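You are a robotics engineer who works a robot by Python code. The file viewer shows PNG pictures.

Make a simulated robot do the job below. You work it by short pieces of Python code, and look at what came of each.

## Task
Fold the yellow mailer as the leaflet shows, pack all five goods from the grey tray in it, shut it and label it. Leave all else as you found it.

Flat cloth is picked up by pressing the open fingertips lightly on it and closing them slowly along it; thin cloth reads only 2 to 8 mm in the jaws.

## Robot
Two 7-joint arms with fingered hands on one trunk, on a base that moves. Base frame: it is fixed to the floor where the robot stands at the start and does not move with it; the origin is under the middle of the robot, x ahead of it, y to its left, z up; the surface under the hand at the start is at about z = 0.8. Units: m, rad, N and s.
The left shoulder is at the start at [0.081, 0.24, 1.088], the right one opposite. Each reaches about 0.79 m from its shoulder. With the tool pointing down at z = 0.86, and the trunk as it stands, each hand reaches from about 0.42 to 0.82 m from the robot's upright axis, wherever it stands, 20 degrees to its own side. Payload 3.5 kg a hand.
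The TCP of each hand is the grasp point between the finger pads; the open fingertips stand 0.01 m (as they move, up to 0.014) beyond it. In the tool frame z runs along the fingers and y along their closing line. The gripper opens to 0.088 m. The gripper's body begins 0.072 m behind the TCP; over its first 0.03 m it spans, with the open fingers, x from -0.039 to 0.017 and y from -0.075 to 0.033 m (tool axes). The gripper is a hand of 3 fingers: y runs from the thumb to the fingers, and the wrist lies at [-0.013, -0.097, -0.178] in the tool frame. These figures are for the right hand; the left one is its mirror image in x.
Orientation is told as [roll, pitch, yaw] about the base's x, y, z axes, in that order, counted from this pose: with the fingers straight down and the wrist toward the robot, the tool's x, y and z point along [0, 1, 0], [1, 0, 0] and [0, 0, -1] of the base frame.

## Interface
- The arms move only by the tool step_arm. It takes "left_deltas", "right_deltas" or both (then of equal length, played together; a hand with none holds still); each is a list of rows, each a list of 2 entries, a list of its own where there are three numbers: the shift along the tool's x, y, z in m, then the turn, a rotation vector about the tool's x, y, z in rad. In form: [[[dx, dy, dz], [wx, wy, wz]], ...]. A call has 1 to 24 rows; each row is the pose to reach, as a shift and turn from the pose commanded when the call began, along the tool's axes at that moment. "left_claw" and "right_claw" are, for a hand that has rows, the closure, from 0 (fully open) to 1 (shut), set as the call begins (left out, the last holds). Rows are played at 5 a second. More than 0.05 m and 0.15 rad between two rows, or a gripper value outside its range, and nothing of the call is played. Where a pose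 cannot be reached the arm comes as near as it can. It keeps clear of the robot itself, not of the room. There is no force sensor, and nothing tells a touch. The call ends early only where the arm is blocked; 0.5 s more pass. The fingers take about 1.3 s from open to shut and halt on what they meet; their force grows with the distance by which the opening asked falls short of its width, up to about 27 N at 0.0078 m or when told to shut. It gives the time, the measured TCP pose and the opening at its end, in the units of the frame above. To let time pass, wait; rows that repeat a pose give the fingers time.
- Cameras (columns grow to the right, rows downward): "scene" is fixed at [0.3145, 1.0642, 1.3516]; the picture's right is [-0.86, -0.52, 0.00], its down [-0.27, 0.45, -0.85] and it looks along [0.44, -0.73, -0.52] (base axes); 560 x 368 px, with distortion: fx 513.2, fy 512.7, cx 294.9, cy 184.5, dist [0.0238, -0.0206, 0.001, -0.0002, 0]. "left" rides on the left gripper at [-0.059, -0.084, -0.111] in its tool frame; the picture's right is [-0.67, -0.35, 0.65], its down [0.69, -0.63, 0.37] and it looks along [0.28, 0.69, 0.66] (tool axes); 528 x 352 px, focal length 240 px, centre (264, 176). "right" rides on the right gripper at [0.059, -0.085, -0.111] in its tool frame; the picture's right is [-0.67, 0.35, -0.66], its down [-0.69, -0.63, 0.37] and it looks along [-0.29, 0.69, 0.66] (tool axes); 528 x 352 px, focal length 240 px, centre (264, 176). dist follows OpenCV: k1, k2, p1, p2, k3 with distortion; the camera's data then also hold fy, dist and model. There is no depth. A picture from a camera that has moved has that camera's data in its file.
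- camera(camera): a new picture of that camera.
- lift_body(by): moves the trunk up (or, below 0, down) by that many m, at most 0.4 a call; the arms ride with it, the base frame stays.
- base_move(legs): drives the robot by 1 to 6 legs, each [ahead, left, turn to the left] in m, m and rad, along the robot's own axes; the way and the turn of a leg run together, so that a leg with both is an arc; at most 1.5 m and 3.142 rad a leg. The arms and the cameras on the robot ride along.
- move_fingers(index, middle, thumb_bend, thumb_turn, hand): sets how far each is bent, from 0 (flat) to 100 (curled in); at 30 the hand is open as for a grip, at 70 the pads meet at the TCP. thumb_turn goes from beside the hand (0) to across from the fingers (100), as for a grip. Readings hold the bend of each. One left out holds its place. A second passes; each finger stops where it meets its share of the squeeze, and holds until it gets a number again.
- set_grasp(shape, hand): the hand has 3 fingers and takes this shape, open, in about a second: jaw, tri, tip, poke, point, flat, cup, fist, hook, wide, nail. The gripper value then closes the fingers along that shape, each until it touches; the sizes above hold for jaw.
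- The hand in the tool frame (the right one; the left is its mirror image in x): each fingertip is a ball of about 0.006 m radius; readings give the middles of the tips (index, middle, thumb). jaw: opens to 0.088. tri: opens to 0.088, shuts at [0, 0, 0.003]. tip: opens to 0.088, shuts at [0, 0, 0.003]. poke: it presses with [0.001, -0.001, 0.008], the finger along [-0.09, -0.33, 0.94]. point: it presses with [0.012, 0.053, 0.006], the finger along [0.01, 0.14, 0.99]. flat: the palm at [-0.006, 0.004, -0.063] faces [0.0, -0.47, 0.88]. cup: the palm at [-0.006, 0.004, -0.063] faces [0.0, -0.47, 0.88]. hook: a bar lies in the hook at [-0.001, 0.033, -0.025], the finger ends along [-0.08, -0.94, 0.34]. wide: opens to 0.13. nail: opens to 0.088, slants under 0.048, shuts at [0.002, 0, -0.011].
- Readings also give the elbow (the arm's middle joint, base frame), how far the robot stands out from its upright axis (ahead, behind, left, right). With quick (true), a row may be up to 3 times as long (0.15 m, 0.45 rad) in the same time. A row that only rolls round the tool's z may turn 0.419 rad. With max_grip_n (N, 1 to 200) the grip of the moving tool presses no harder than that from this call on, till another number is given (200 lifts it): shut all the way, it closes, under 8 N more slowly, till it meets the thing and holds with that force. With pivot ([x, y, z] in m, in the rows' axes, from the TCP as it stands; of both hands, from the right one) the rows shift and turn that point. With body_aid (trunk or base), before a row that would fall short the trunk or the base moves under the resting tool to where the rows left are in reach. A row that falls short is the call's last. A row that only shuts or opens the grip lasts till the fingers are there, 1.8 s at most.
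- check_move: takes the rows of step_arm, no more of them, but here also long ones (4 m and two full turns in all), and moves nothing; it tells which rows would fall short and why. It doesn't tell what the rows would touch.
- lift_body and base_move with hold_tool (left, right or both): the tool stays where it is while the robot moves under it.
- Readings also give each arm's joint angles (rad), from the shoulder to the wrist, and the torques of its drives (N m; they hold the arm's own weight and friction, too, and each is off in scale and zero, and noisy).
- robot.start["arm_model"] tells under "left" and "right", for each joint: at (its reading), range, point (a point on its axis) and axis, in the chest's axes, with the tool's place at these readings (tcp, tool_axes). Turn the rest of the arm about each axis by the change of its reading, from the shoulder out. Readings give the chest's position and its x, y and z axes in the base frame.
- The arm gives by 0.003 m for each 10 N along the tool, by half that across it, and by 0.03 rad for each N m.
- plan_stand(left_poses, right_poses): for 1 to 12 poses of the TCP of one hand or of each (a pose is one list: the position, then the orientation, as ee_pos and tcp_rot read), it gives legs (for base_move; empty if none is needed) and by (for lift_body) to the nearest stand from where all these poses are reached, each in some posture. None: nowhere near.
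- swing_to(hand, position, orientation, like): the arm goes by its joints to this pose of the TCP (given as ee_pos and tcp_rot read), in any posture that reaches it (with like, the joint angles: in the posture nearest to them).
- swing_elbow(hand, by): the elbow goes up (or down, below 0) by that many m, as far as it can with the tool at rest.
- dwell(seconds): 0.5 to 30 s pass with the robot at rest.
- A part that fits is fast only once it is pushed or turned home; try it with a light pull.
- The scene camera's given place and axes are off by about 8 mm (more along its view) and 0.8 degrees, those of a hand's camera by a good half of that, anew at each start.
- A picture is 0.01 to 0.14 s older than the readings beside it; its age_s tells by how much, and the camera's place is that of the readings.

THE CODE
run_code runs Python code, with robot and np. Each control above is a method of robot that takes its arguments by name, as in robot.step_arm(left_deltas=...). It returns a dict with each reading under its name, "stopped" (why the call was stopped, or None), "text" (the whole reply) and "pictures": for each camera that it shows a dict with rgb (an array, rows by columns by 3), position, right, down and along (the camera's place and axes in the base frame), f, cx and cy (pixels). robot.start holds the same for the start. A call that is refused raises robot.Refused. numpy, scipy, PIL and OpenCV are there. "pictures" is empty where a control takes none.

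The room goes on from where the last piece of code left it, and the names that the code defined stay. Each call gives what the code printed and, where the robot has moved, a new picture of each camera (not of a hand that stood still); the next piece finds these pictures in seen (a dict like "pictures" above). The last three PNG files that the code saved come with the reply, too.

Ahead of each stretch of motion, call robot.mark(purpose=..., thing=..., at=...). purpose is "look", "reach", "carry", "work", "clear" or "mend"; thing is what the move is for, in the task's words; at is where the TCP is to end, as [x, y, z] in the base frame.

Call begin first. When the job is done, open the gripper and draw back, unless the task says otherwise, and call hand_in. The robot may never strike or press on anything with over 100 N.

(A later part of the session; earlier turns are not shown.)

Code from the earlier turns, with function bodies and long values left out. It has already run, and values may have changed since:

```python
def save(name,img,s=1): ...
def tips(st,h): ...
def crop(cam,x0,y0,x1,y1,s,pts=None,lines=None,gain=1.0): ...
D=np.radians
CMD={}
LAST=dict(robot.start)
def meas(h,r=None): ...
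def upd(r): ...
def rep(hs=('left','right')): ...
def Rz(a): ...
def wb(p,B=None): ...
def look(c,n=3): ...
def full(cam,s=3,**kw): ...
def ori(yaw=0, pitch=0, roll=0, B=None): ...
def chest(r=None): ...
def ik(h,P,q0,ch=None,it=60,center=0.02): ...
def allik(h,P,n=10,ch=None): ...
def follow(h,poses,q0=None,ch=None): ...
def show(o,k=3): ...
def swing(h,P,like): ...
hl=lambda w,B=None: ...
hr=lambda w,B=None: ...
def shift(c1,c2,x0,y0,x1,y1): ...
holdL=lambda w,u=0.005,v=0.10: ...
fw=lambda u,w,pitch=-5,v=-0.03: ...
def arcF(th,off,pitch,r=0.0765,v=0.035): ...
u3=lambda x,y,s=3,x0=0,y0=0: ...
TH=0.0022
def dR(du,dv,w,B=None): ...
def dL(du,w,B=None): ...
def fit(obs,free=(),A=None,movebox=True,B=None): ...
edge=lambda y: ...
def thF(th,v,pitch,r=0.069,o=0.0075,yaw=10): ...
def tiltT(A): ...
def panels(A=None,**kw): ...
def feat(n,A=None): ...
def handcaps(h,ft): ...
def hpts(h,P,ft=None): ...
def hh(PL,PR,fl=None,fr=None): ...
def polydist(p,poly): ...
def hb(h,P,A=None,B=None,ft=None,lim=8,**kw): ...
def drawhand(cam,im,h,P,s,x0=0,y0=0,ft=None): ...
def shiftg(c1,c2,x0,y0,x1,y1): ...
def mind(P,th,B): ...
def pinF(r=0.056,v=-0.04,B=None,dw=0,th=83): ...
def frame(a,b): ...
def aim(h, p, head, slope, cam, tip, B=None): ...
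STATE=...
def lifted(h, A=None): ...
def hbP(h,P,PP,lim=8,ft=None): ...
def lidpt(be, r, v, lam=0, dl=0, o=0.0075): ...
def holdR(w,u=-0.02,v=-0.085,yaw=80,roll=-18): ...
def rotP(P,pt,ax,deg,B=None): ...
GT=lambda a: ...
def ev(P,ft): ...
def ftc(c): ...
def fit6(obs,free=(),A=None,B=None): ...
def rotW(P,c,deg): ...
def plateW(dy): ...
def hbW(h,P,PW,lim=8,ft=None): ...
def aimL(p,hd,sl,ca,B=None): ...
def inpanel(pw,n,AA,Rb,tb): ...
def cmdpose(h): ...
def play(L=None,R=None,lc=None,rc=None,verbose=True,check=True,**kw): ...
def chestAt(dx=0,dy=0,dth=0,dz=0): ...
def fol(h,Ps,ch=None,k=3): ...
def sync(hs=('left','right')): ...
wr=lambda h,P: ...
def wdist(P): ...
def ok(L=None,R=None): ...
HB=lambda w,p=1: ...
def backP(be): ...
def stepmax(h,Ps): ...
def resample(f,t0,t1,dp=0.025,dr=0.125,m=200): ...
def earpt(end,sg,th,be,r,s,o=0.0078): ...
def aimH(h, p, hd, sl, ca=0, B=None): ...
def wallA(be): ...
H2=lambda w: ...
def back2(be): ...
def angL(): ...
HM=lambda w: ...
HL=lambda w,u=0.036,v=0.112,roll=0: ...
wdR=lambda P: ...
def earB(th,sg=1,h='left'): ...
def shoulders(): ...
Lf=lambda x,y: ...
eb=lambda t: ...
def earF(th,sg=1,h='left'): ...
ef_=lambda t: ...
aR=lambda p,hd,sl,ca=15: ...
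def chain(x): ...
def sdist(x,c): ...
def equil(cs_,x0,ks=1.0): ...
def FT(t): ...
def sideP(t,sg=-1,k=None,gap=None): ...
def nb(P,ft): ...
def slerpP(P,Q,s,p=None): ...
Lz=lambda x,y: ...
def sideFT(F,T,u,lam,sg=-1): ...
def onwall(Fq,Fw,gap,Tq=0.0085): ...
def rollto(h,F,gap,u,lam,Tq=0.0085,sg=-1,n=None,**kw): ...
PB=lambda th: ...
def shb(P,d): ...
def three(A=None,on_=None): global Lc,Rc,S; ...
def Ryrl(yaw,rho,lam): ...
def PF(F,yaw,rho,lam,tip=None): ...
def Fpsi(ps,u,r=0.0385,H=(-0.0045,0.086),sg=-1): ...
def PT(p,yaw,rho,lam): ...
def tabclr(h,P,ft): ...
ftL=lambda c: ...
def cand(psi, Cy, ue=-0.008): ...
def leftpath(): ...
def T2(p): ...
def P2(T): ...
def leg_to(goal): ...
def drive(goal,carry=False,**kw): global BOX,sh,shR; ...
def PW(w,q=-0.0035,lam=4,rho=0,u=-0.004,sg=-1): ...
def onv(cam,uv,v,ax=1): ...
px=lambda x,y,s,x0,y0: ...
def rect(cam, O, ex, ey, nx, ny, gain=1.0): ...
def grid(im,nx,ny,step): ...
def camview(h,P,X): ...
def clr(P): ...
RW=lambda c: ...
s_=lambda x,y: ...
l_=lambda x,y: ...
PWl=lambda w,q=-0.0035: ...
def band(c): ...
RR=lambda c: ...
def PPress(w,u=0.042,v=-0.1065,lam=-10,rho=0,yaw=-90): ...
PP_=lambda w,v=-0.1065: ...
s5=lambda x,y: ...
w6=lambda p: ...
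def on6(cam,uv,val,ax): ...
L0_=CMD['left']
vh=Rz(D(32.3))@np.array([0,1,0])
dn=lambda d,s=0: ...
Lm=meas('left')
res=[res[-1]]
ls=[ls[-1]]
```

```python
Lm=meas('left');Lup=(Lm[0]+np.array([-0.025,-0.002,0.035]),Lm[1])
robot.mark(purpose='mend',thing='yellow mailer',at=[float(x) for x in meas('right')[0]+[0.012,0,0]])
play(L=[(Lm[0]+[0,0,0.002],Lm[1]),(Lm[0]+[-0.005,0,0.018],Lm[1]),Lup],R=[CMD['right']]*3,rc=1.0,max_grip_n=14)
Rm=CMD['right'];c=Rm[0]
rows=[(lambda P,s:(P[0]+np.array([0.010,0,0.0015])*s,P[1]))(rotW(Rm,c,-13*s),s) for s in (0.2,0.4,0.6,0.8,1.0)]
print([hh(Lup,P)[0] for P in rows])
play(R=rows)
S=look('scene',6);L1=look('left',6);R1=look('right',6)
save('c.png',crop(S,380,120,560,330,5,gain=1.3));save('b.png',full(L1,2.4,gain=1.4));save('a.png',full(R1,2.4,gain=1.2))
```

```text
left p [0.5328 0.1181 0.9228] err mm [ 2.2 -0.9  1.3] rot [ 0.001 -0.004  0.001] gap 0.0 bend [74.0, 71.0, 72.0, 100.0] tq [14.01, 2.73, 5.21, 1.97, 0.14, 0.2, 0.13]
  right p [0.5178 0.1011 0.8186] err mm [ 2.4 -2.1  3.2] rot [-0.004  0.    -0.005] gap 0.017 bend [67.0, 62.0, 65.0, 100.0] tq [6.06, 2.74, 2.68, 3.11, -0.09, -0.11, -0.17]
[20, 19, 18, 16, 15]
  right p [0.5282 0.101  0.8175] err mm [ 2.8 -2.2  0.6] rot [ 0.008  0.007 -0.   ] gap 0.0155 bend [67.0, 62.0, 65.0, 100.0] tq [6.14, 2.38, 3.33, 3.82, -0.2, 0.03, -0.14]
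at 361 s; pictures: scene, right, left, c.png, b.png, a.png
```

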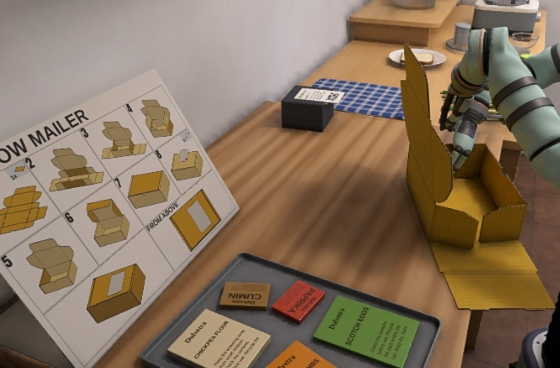

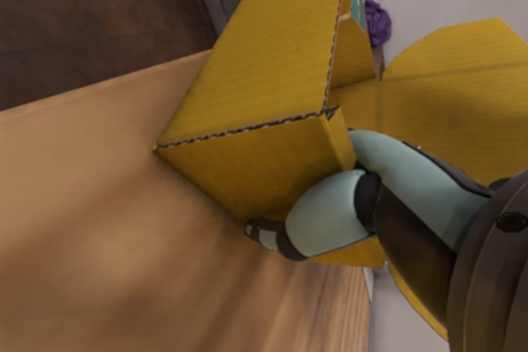

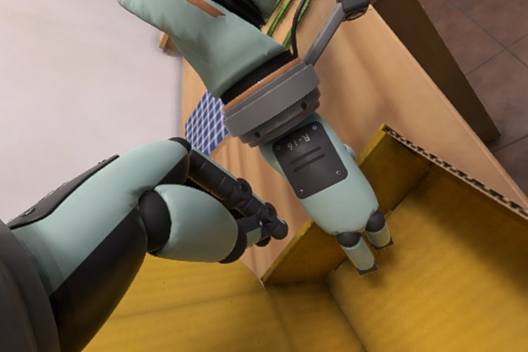

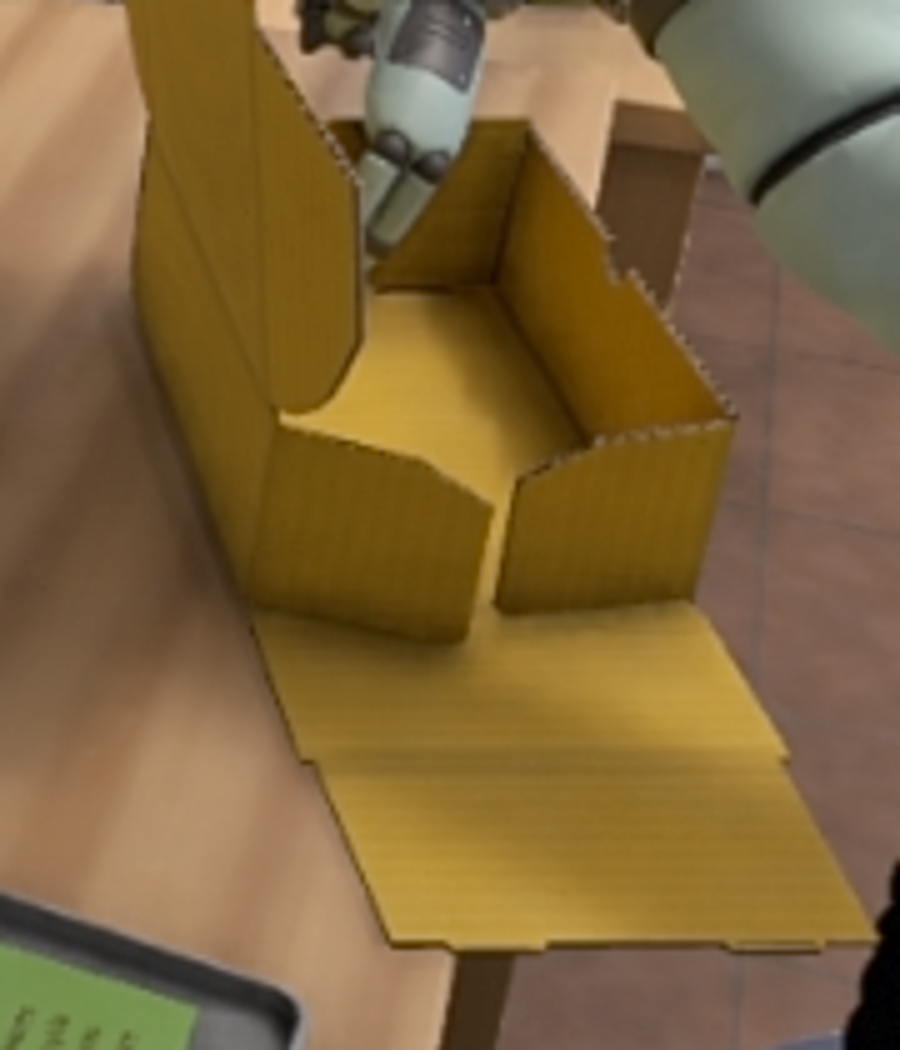

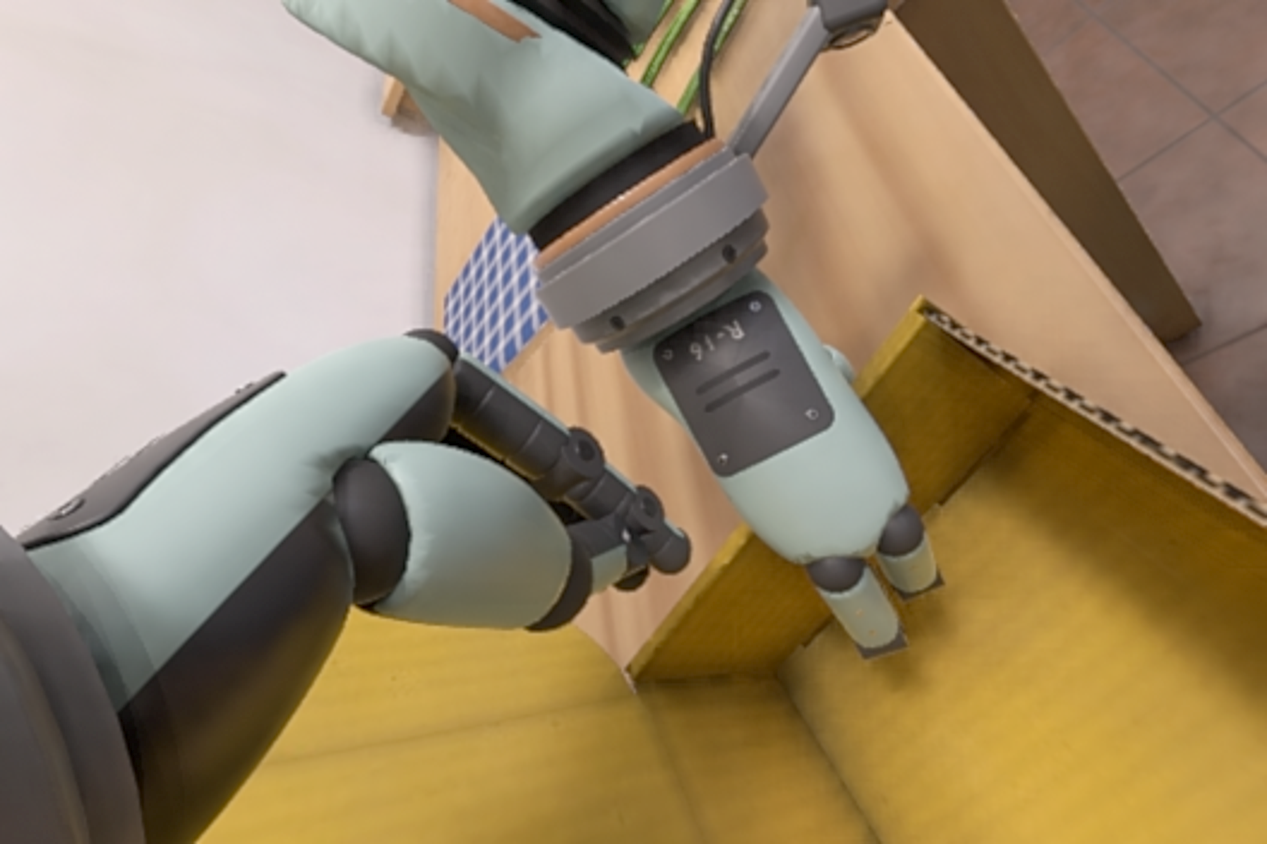

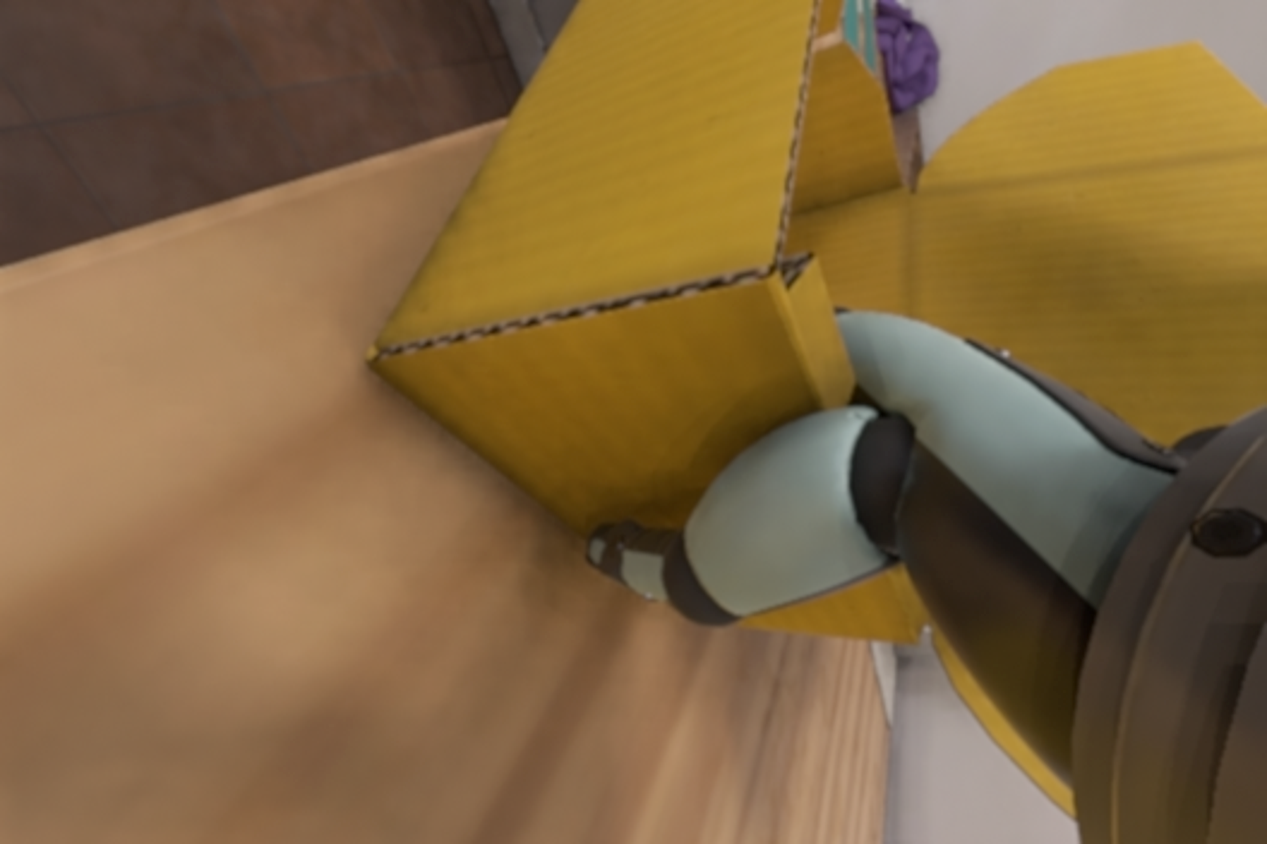

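```python
S=look('scene');L1=look('left');R1=look('right')
save('a.png',crop(S,190,100,420,280,5,gain=1.2))
save('b.png',full(L1,2.5,gain=1.2))
save('c.png',full(R1,2.5,gain=1.2))
print({k:v for k,v in LAST.items() if k!='text'})
```

```text
{'stopped': None, 'time_s': 361.0, 'left_ee_pos': [0.533, 0.118, 0.9223], 'left_tcp_rot': [0.211, 0.007, -1.107], 'left_finger_gap': 0.0, 'left_shape': 'wide', 'left_bend': [73.0, 71.0, 73.0, 100.0], 'left_fingertips': [[-0.0067, -0.0043, 0.0003], [0.0086, 0.0019, 0.0026], [0.0011, 0.0059, -0.0018]], 'left_joint angles': [1.215, 0.393, -0.565, 1.637, 1.672, -1.77, 0.04], 'left_joint torques': [13.62, 2.97, 5.54, 2.48, 0.13, 0.25, 0.17], 'left_elbow': [0.2477, 0.3243, 0.9664], 'right_ee_pos': [0.5282, 0.101, 0.8175], 'right_tcp_rot': [-0.388, 0.011, 1.8], 'right_finger_gap': 0.0155, 'right_shape': 'jaw', 'right_bend': [67.0, 62.0, 65.0, 100.0], 'right_fingertips': [[0.005, 0.0105, 0.0024], [-0.0087, 0.0164, 0.0019], [0.0003, -0.0052, 0.0003]], 'right_joint angles': [0.895, 0.63, -0.705, 1.923, 1.216, -1.408, 0.023], 'right_joint torques': [6.14, 2.38, 3.33, 3.82, -0.2, 0.03, -0.14], 'right_elbow': [0.4632, -0.2801, 0.9136], 'trunk travel left (down, up)': [-0.176, 0.279], 'robot x, y, heading': [0.038, -0.0773, 0.442], 'stands out': [0.555, 0.233, 0.342, 0.435], 'chest position': [0.0727, -0.0624, 1.0949], 'chest axes': [[0.8837, 0.4194, -0.2078], [-0.4287, 0.9035, 0.0004], [0.1879, 0.0887, 0.9782]], 'pictures': {'scene': {'position': array([0.3145, 1.0642, 1.3516]), 'right': array([-0.8561, -0.5168,  0.    ]), 'down': array([-0.2701,  0.4474, -0.8526]), 'along': array([ 0.4407, -0.7299, -0.5226]), 'f': 513.2, 'cx': 294.9, 'cy': 184.5, 'fy': 512.7, 'dist': array([ 0.0238, -0.0206,  0.001 , -0.0002,  0.    ]), 'model': 'radial', 'age_s':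 0.026, 'rgb': array([[[132, 120, 115],
        [131, 119, 114],
        [132, 120, 115],
        ...,
        [189, 144, 116],
        [187, 139, 109],
        [182, 134, 103]],

       [[133, 121, 116],
        [132, 120, 116],
        [133, 121, 116],
        ...,
        [156, 126, 103],
        [159, 131, 108],
        [166, 140, 117]],

       [[133, 121, 115],
        [133, 121, 116],
        [132, 120, 115],
        ...,
        [148, 139, 122],
        [151, 146, 130],
        [160, 157, 142]],

       ...,

       [[ 26,  15,   7],
        [ 28,  17,   9],
        [ 28,  17,   9],
        ...,
        [114, 111, 114],
        [159, 154, 154],
        [155, 149, 149]],

       [[ 25,  14,   6],
        [ 24,  14,   5],
        [ 25,  15,   7],
        ...,
        [137, 134, 136],
        [159, 153, 153],
        [154, 148, 147]],

       [[ 24,  15,   7],
        [ 22,  13,   5],
        [ 22,  13,   5],
        ...,
        [151, 147, 149],
        [157, 152, 152],
        [152, 146, 144]]], shape=(368, 560, 3), dtype=uint8)}, 'right': {'position': array([ 0.4381, -0.0296,  1.0655]), 'right': array([ 0.3482, -0.6696,  0.656 ]), 'down': array([-0.6305, -0.6853, -0.3646]), 'along': array([ 0.6936, -0.2867, -0.6608]), 'f': 240.0, 'cx': 264.0, 'cy': 176.0, 'age_s': 0.044, 'rgb': array([[[178, 136,  45],
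        [177, 135,  44],
        [176, 135,  44],
        ...,
        [206, 195, 194],
        [206, 194, 193],
        [206, 194, 193]],

       [[179, 136,  46],
        [176, 135,  44],
        [179, 137,  46],
        ...,
        [205, 195, 194],
        [205, 194, 193],
        [207, 195, 194]],

       [[178, 135,  45],
        [178, 136,  45],
        [179, 137,  45],
        ...,
        [205, 195, 194],
        [204, 193, 192],
        [205, 194, 193]],

       ...,

       [[ 84,  66,  59],
        [ 84,  66,  58],
        [ 85,  67,  59],
        ...,
        [ 39,  31,  22],
        [ 39,  30,  22],
        [ 40,  32,  24]],

       [[ 87,  68,  62],
        [ 86,  67,  61],
        [ 87,  69,  62],
        ...,
        [ 40,  32,  24],
        [ 40,  32,  25],
        [ 38,  30,  23]],

       [[ 89,  69,  64],
        [ 90,  70,  65],
        [ 91,  71,  66],
        ...,
        [ 38,  30,  24],
        [ 38,  29,  23],
        [ 37,  30,  24]]], shape=(352, 528, 3), dtype=uint8)}, 'left': {'position': array([0.3276, 0.2217, 1.0605]), 'right': array([-0.3486, -0.671 , -0.6543]), 'down': array([-0.6309,  0.6843, -0.3658]), 'along': array([ 0.6932,  0.2854, -0.6619]), 'f': 240.0, 'cx': 264.0, 'cy': 176.0, 'age_s': 0.046, 'rgb': array([[[170, 153, 148],
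        [170, 154, 147],
        [169, 154, 146],
        ...,
        [212, 163,  52],
        [211, 162,  53],
        [212, 163,  54]],

       [[170, 154, 147],
        [171, 155, 148],
        [169, 153, 146],
        ...,
        [212, 163,  54],
        [212, 163,  55],
        [210, 161,  54]],

       [[169, 154, 146],
        [168, 153, 145],
        [170, 154, 147],
        ...,
        [212, 161,  54],
        [210, 160,  54],
        [208, 159,  54]],

       ...,

       [[ 66,  60,  55],
        [ 66,  59,  55],
        [ 66,  59,  55],
        ...,
        [ 59,  44,  39],
        [ 61,  46,  40],
        [ 57,  42,  35]],

       [[ 66,  59,  56],
        [ 66,  59,  56],
        [ 66,  59,  56],
        ...,
        [ 61,  46,  40],
        [ 62,  47,  41],
        [ 60,  43,  38]],

       [[ 66,  59,  55],
        [ 66,  59,  56],
        [ 65,  59,  56],
        ...,
        [ 64,  48,  41],
        [ 63,  48,  42],
        [ 65,  49,  44]]], shape=(352, 528, 3), dtype=uint8)}}, 'arm_model': {'left': {'at': [0.49375, 1.41721, -0.02618, 2.50036, 1.68721, -1.83678, 1.62996], 'range': [[-1.15192, 2.96706], [-0.40143, 2.56563], [-2.56563, 2.56563], [0.03491, 2.51327], [-2.86234, 2.86234], [-2.86234, 2.86234], [-3.00197, 3.00197]], 'point': [[0.0362, 0.1721, 0.0008], [0.0456, 0.2388, 0.0031], [0.0644, 0.3267, -0.006], [0.1339, 0.5276, -0.0149], [0.1915, 0.4617, 0.0244], [0.2627, 0.2933, 0.0905], [0.3042, 0.2934, 0.0545]], 'axis': [[0.0011, -0.9551, -0.2963], [0.8791, -0.1403, 0.4556], [-0.2079, -0.9729, 0.1015], [0.4058, -0.1802, -0.896], [-0.3658, 0.8664, -0.3399], [-0.9442, 0.0509, -0.3256], [-0.7556, -0.0009, 0.655]], 'slides': [False, False, False, False, False, False, False], 'tcp': [0.3946, 0.2808, -0.0631], 'tool_axes': [[-0.0005, 1.0, 0.0008], [0.9779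, 0.0004, 0.2093], [0.2093, 0.0008, -0.9779]]}, 'right': {'at': [2.10295, 1.00322, -1.75266, 2.05617, -2.35759, 1.36572, -1.88094], 'range': [[-1.15192, 2.96706], [-0.40143, 2.56563], [-2.56563, 2.56563], [0.03491, 2.51327], [-2.86234, 2.86234], [-2.86234, 2.86234], [-3.00197, 3.00197]], 'point': [[0.0362, -0.1739, 0.0005], [0.0533, -0.2325, 0.0292], [0.1125, -0.278, 0.08], [0.2692, -0.362, 0.1969], [0.3184, -0.2811, 0.1816], [0.3689, -0.1037, 0.1203], [0.4105, -0.1037, 0.0843]], 'axis': [[-0.0008, -0.9556, 0.2947], [0.5101, -0.2539, -0.8218], [0.6556, -0.5038, 0.5626], [-0.4009, 0.3991, 0.8246], [0.2602, 0.9127, -0.3152], [-0.1611, 0.2657, -0.9505], [0.7561, -0.0002, -0.6544]], 'slides': [False, False, False, False, False, False, False], 'tcp': [0.501, -0.091, -0.0332], 'tool_axes': [[0.0013, 1.0, 0.0012], [0.9777, -0.0015, 0.21], [0.21, 0.0009, -0.9777]]}}, "left joints allow a turn about the tool's z of": [1.745, -1.571], "right joints allow a turn about the tool's z of": [1.745, -0.524], 'left hand out of reach, approached as far as the arm can': 'row 2 (row 2: the arm is stretched; short by 0.012 m and 0.035 rad)', 'right hand out of reach, approached as far as the arm can': 'row 3 (row 3: joint 4 at its end (1 is at the shoulder); short by 0.025 m and 0.0 rad)', 'taken': ''}
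at 361 s; pictures: a.png, b.png, c.png
```

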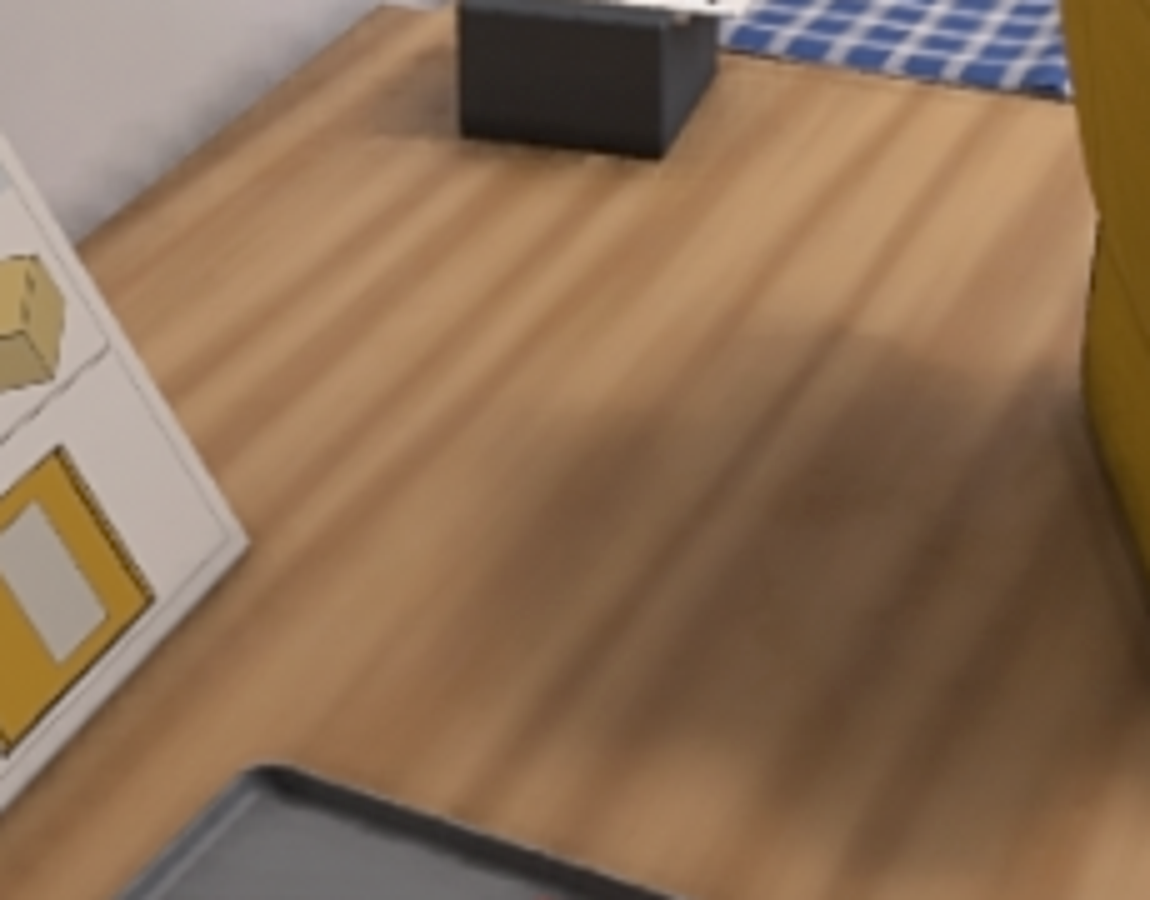

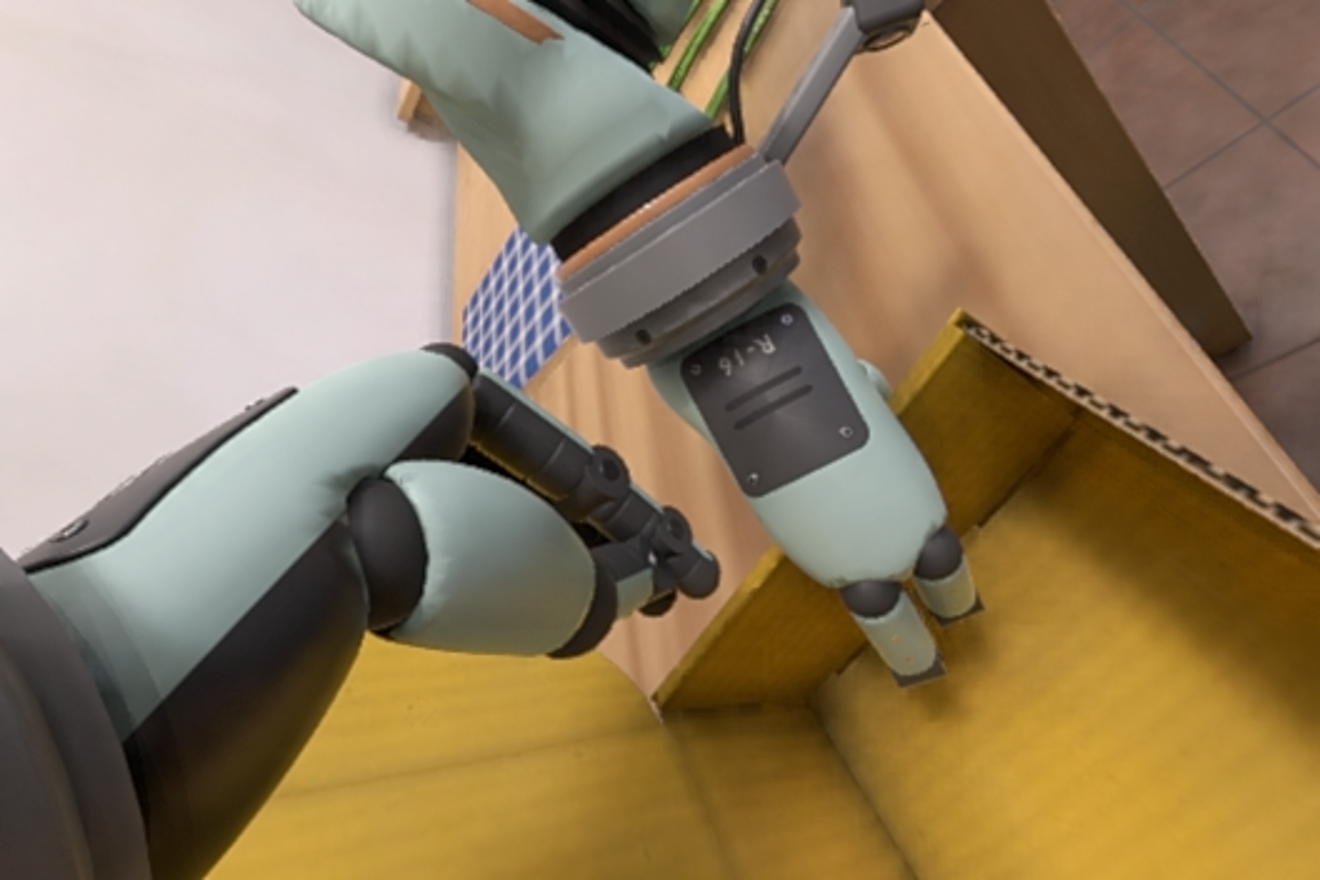

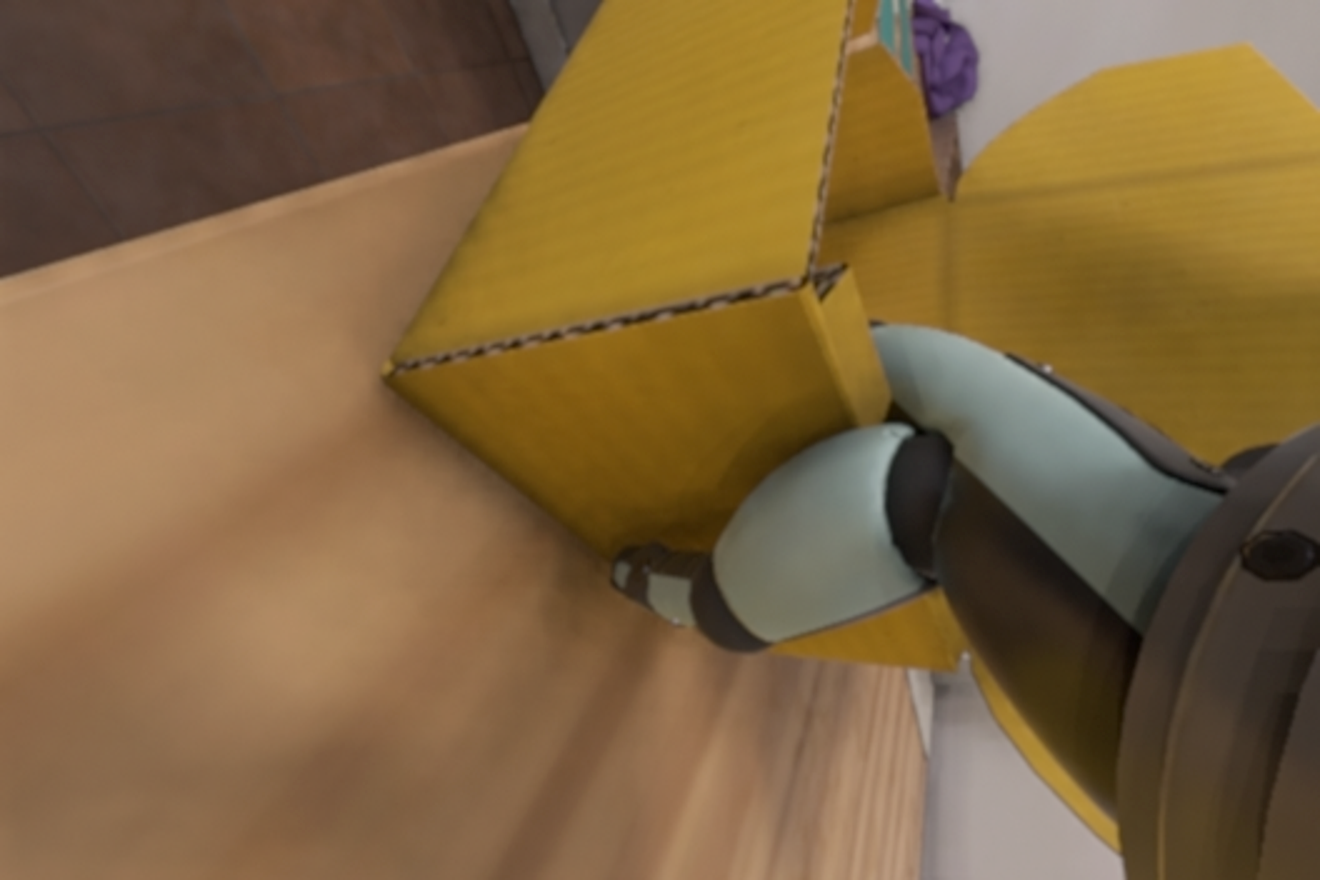

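```python
save('a.png',crop(S,360,60,560,280,5,gain=1.2))
save('b.png',crop(L1,250,110,450,310,5.5,gain=1.5))
save('c.png',crop(R1,130,80,400,290,4.5,gain=1.2))
```

```text
at 361 s; pictures: a.png, b.png, c.png
```

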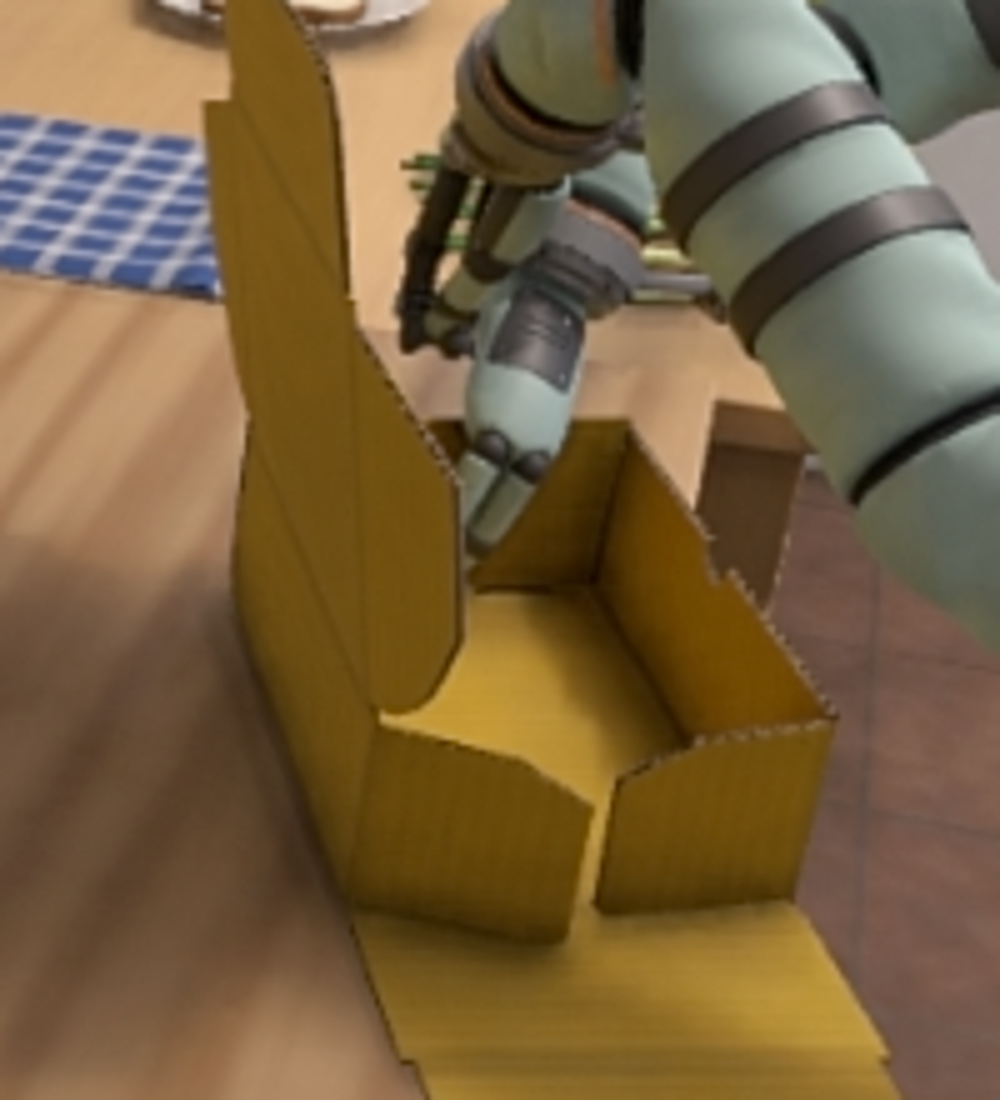

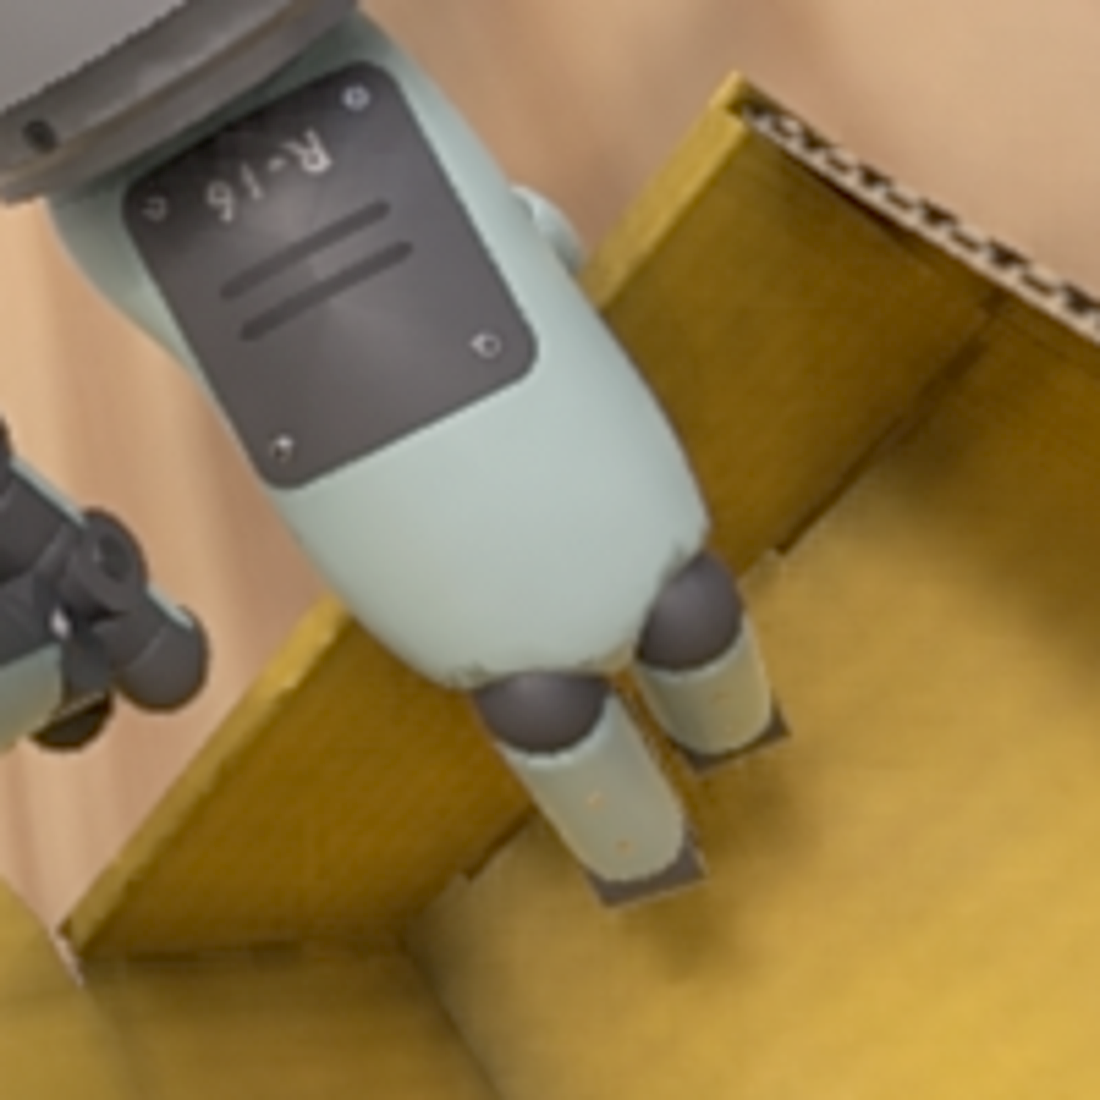

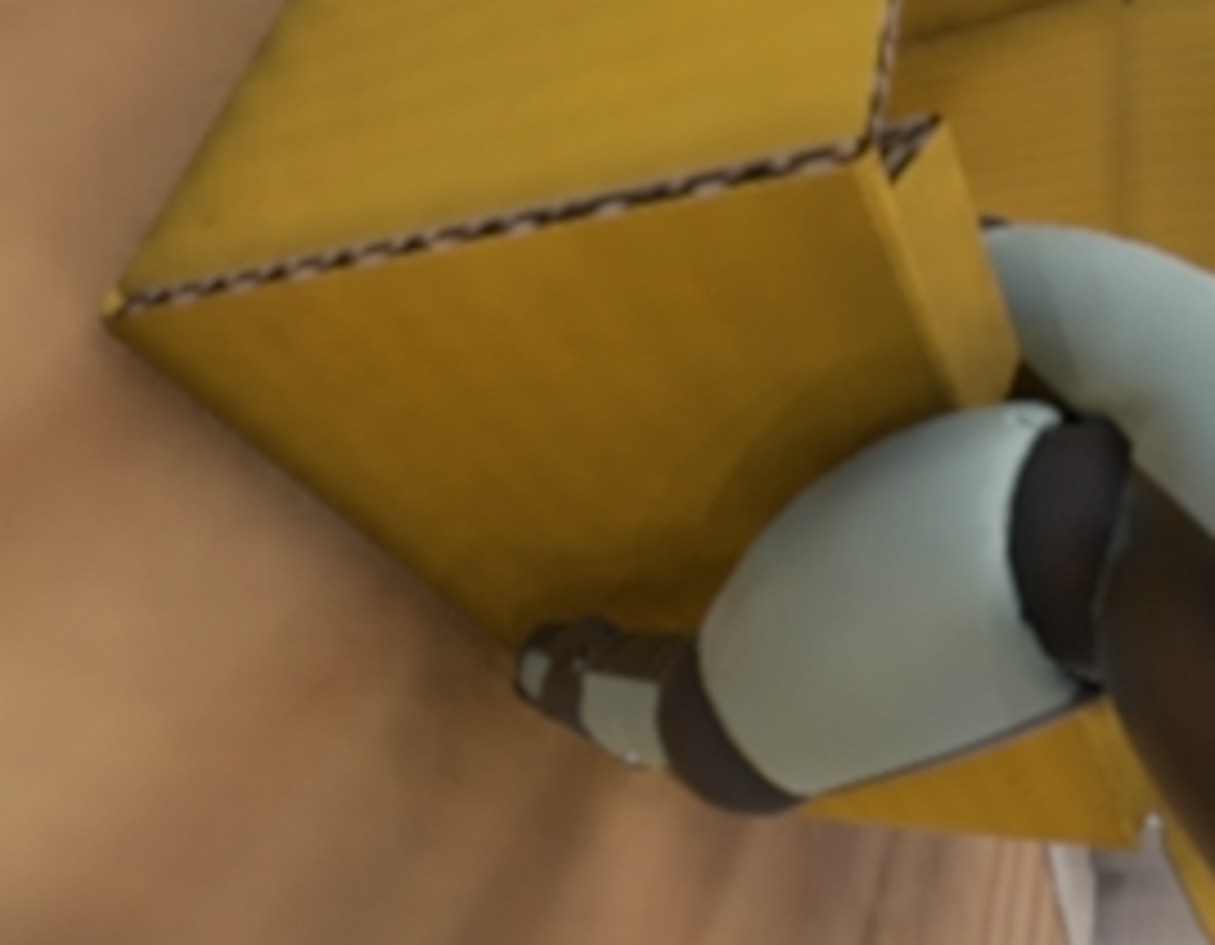

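```python
P_=panels(STATE)
for k in ['base','sR','pR','iR','front','back','eFR','eBR']:
    if k in P_: print(k,np.round(P_[k],4).tolist())
print(P_.keys())
```

```text
base [[0.0773, 0.1117, 0.0022], [0.0773, -0.1117, 0.0022], [-0.0773, -0.1117, 0.0022], [-0.0773, 0.1117, 0.0022]]
sR [[0.0773, -0.1111, 0.0016], [0.0773, -0.1111, 0.0809], [-0.0773, -0.1111, 0.0809], [-0.0773, -0.1111, 0.0016]]
pR [[0.074, -0.1117, 0.0803], [0.074, -0.1047, 0.0803], [-0.074, -0.1047, 0.0803], [-0.074, -0.1117, 0.0803]]
iR [[0.0735, -0.1053, 0.0809], [0.0705, -0.1053, 0.0054], [-0.0705, -0.1053, 0.0054], [-0.0735, -0.1053, 0.0809]]
front [[-0.0767, 0.1103, 0.0016], [-0.0767, -0.1103, 0.0016], [-0.0767, -0.1103, 0.0768], [-0.0767, 0.1103, 0.0768]]
back [[0.0767, 0.1103, 0.0016], [0.0767, -0.1103, 0.0016], [0.0767, -0.1103, 0.0786], [0.0767, 0.1103, 0.0786]]
eFR [[-0.0773, -0.1097, 0.0036], [-0.0056, -0.1097, 0.0036], [-0.0056, -0.1097, 0.0606], [-0.0276, -0.1097, 0.0736], [-0.0773, -0.1097, 0.0766]]
eBR [[0.0773, -0.1097, 0.0036], [0.0056, -0.1097, 0.0036], [0.0056, -0.1097, 0.0606], [0.0276, -0.1097, 0.0736], [0.0773, -0.1097, 0.0766]]
dict_keys(['base', 'front', 'back', 'lid', 'tuck', 'eFL', 'eBL', 'sL', 'pL', 'iL', 'dL', 'eFR', 'eBR', 'sR', 'pR', 'iR', 'dR'])
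at 361 s; pictures: none, as the robot has not moved
```

```python
obs=[(S,'cBL',px(352,908,5,360,60)),(S,'cFL',px(795,900,5,360,60)),(R1,'cFR',px(110,310,4.5,130,80)),
(S,('front',3),px(833,718,5,360,60)),(S,('front',2),px(628,425,5,360,60)),(S,('back',3),px(379,715,5,360,60)),
(R1,('front',2),px(872,140,4.5,130,80)),(L1,('front',2),px(745,100,5.5,250,110)),(L1,('back',2),px(68,945,5.5,250,110)),(R1,('back',2),px(1150,830,4.5,130,80))]
A,R6_,t6,x6=fit6(obs,free=('front','back'))
Bn=[x6[0],x6[1],x6[2]]
def outl6(A,only=None): return [np.vstack([p,p[:1]])@R6_.T+t6 for n,p in panels(A).items() if only is None or n in only]
sl=[np.array([[u0,-0.1066-0.002,TH],[u1,-0.1066-.002,TH],[u1,-0.1066+.002,TH],[u0,-0.1066+.002,TH],[u0,-0.1066-.002,TH]])@R6_.T+t6 for u0,u1 in ((.0248,.0561),(-.0561,-.0248))]
save('a.png',crop(S,360,60,560,280,5,gain=1.2,lines=outl6(A)))
save('b.png',crop(L1,250,110,450,310,5.5,gain=1.5,lines=outl6(A,['base','pR','iR','front','back'])+sl))
save('c.png',crop(R1,130,80,400,290,4.5,gain=1.2,lines=outl6(A,['base','pR','sR','front','back'])))
```

```text
xy [0.4737 0.1989] yaw 30.4 dz 0.0024 rx,ry [-1.4  0.1] {'front': np.float64(92.0), 'back': np.float64(89.6)} res [-0.5 -0.6  0.3  0.4  1.2 -1.4  0.1  1.   0.2 -1.8 -0.4  1.5  0.1  2.6  2.7 -2.4 -0.5 -0.4  0.1 -0.8]
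at 361 s; pictures: a.png, b.png, c.png
```

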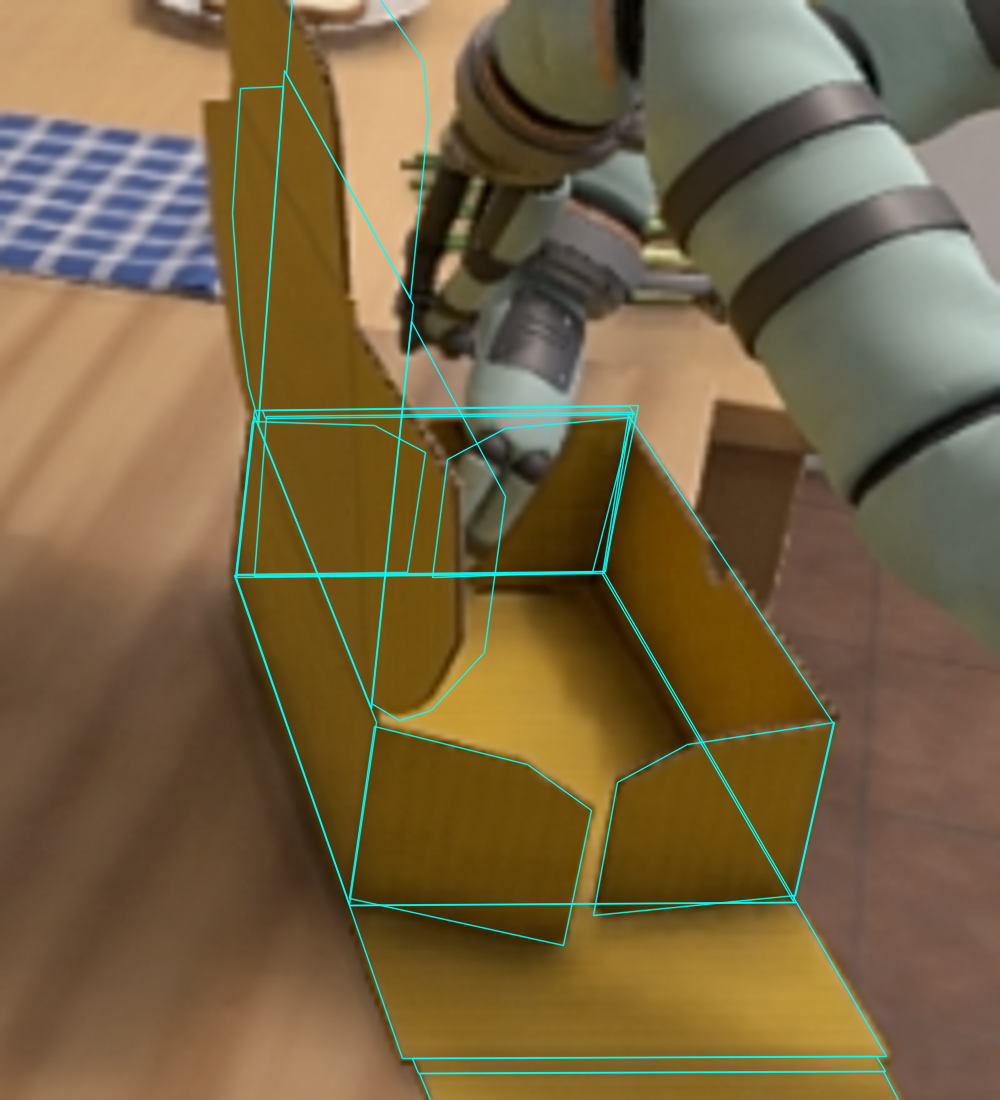

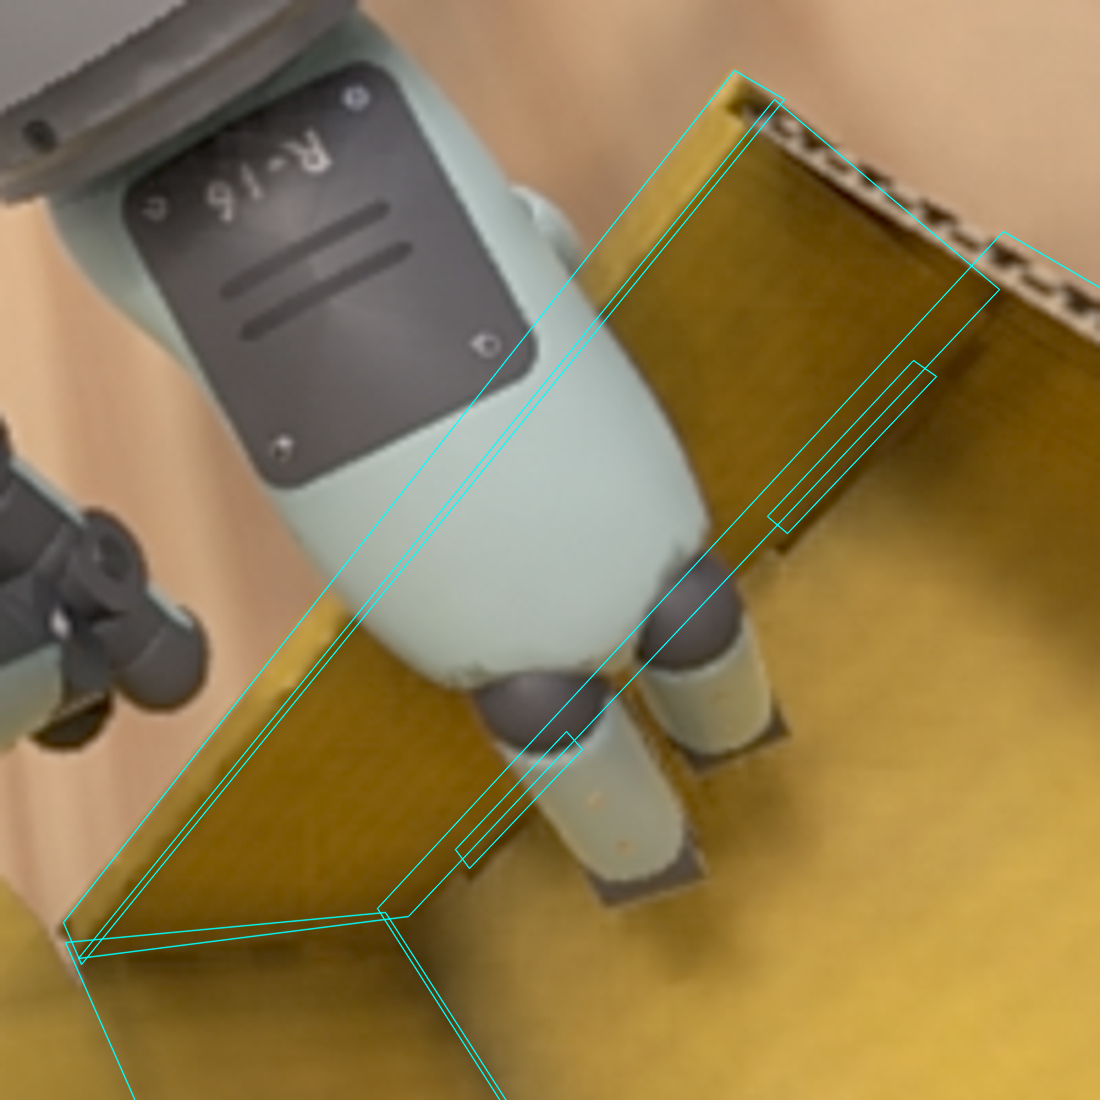

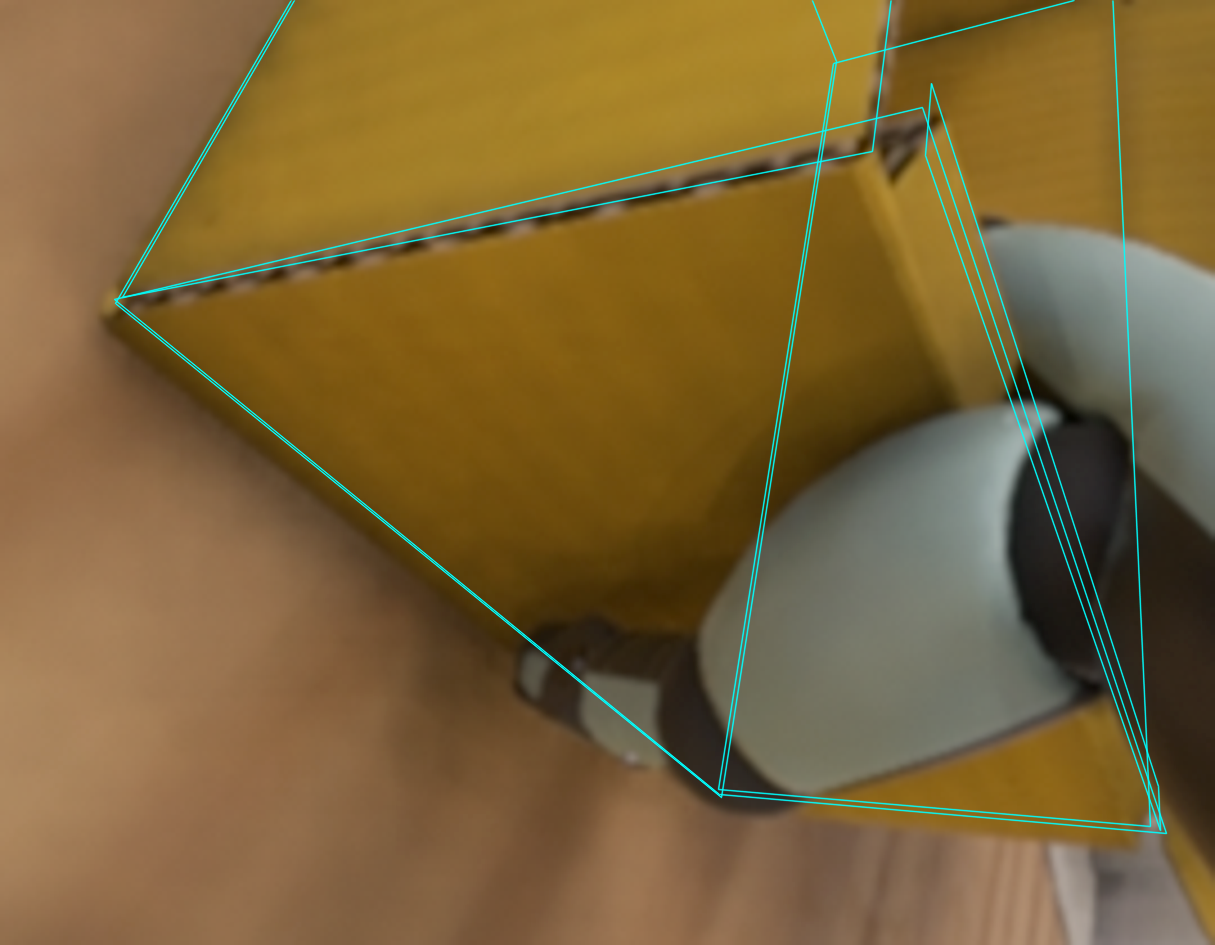

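```python
save('b.png',np.hstack([crop(L1,345,115,405,175,12,gain=1.5),crop(L1,255,225,315,295,12,gain=1.5)[:720]]))
save('c.png',np.hstack([crop(R1,310,95,370,175,12,gain=1.2),crop(R1,350,210,410,290,12,gain=1.2)]))
print(np.round(wb(tips(LAST,'right'),Bn),4), np.round(wb(R1['position'],Bn),3), np.round(wb(L1['position'],Bn),3))
```

```text
[[-0.003  -0.101   0.0133]
 [ 0.0107 -0.099   0.0189]
 [-0.0042 -0.117   0.0172]] [-0.122 -0.164  0.102] [-0.067 -0.016  0.219]
at 361 s; pictures: b.png, c.png
```

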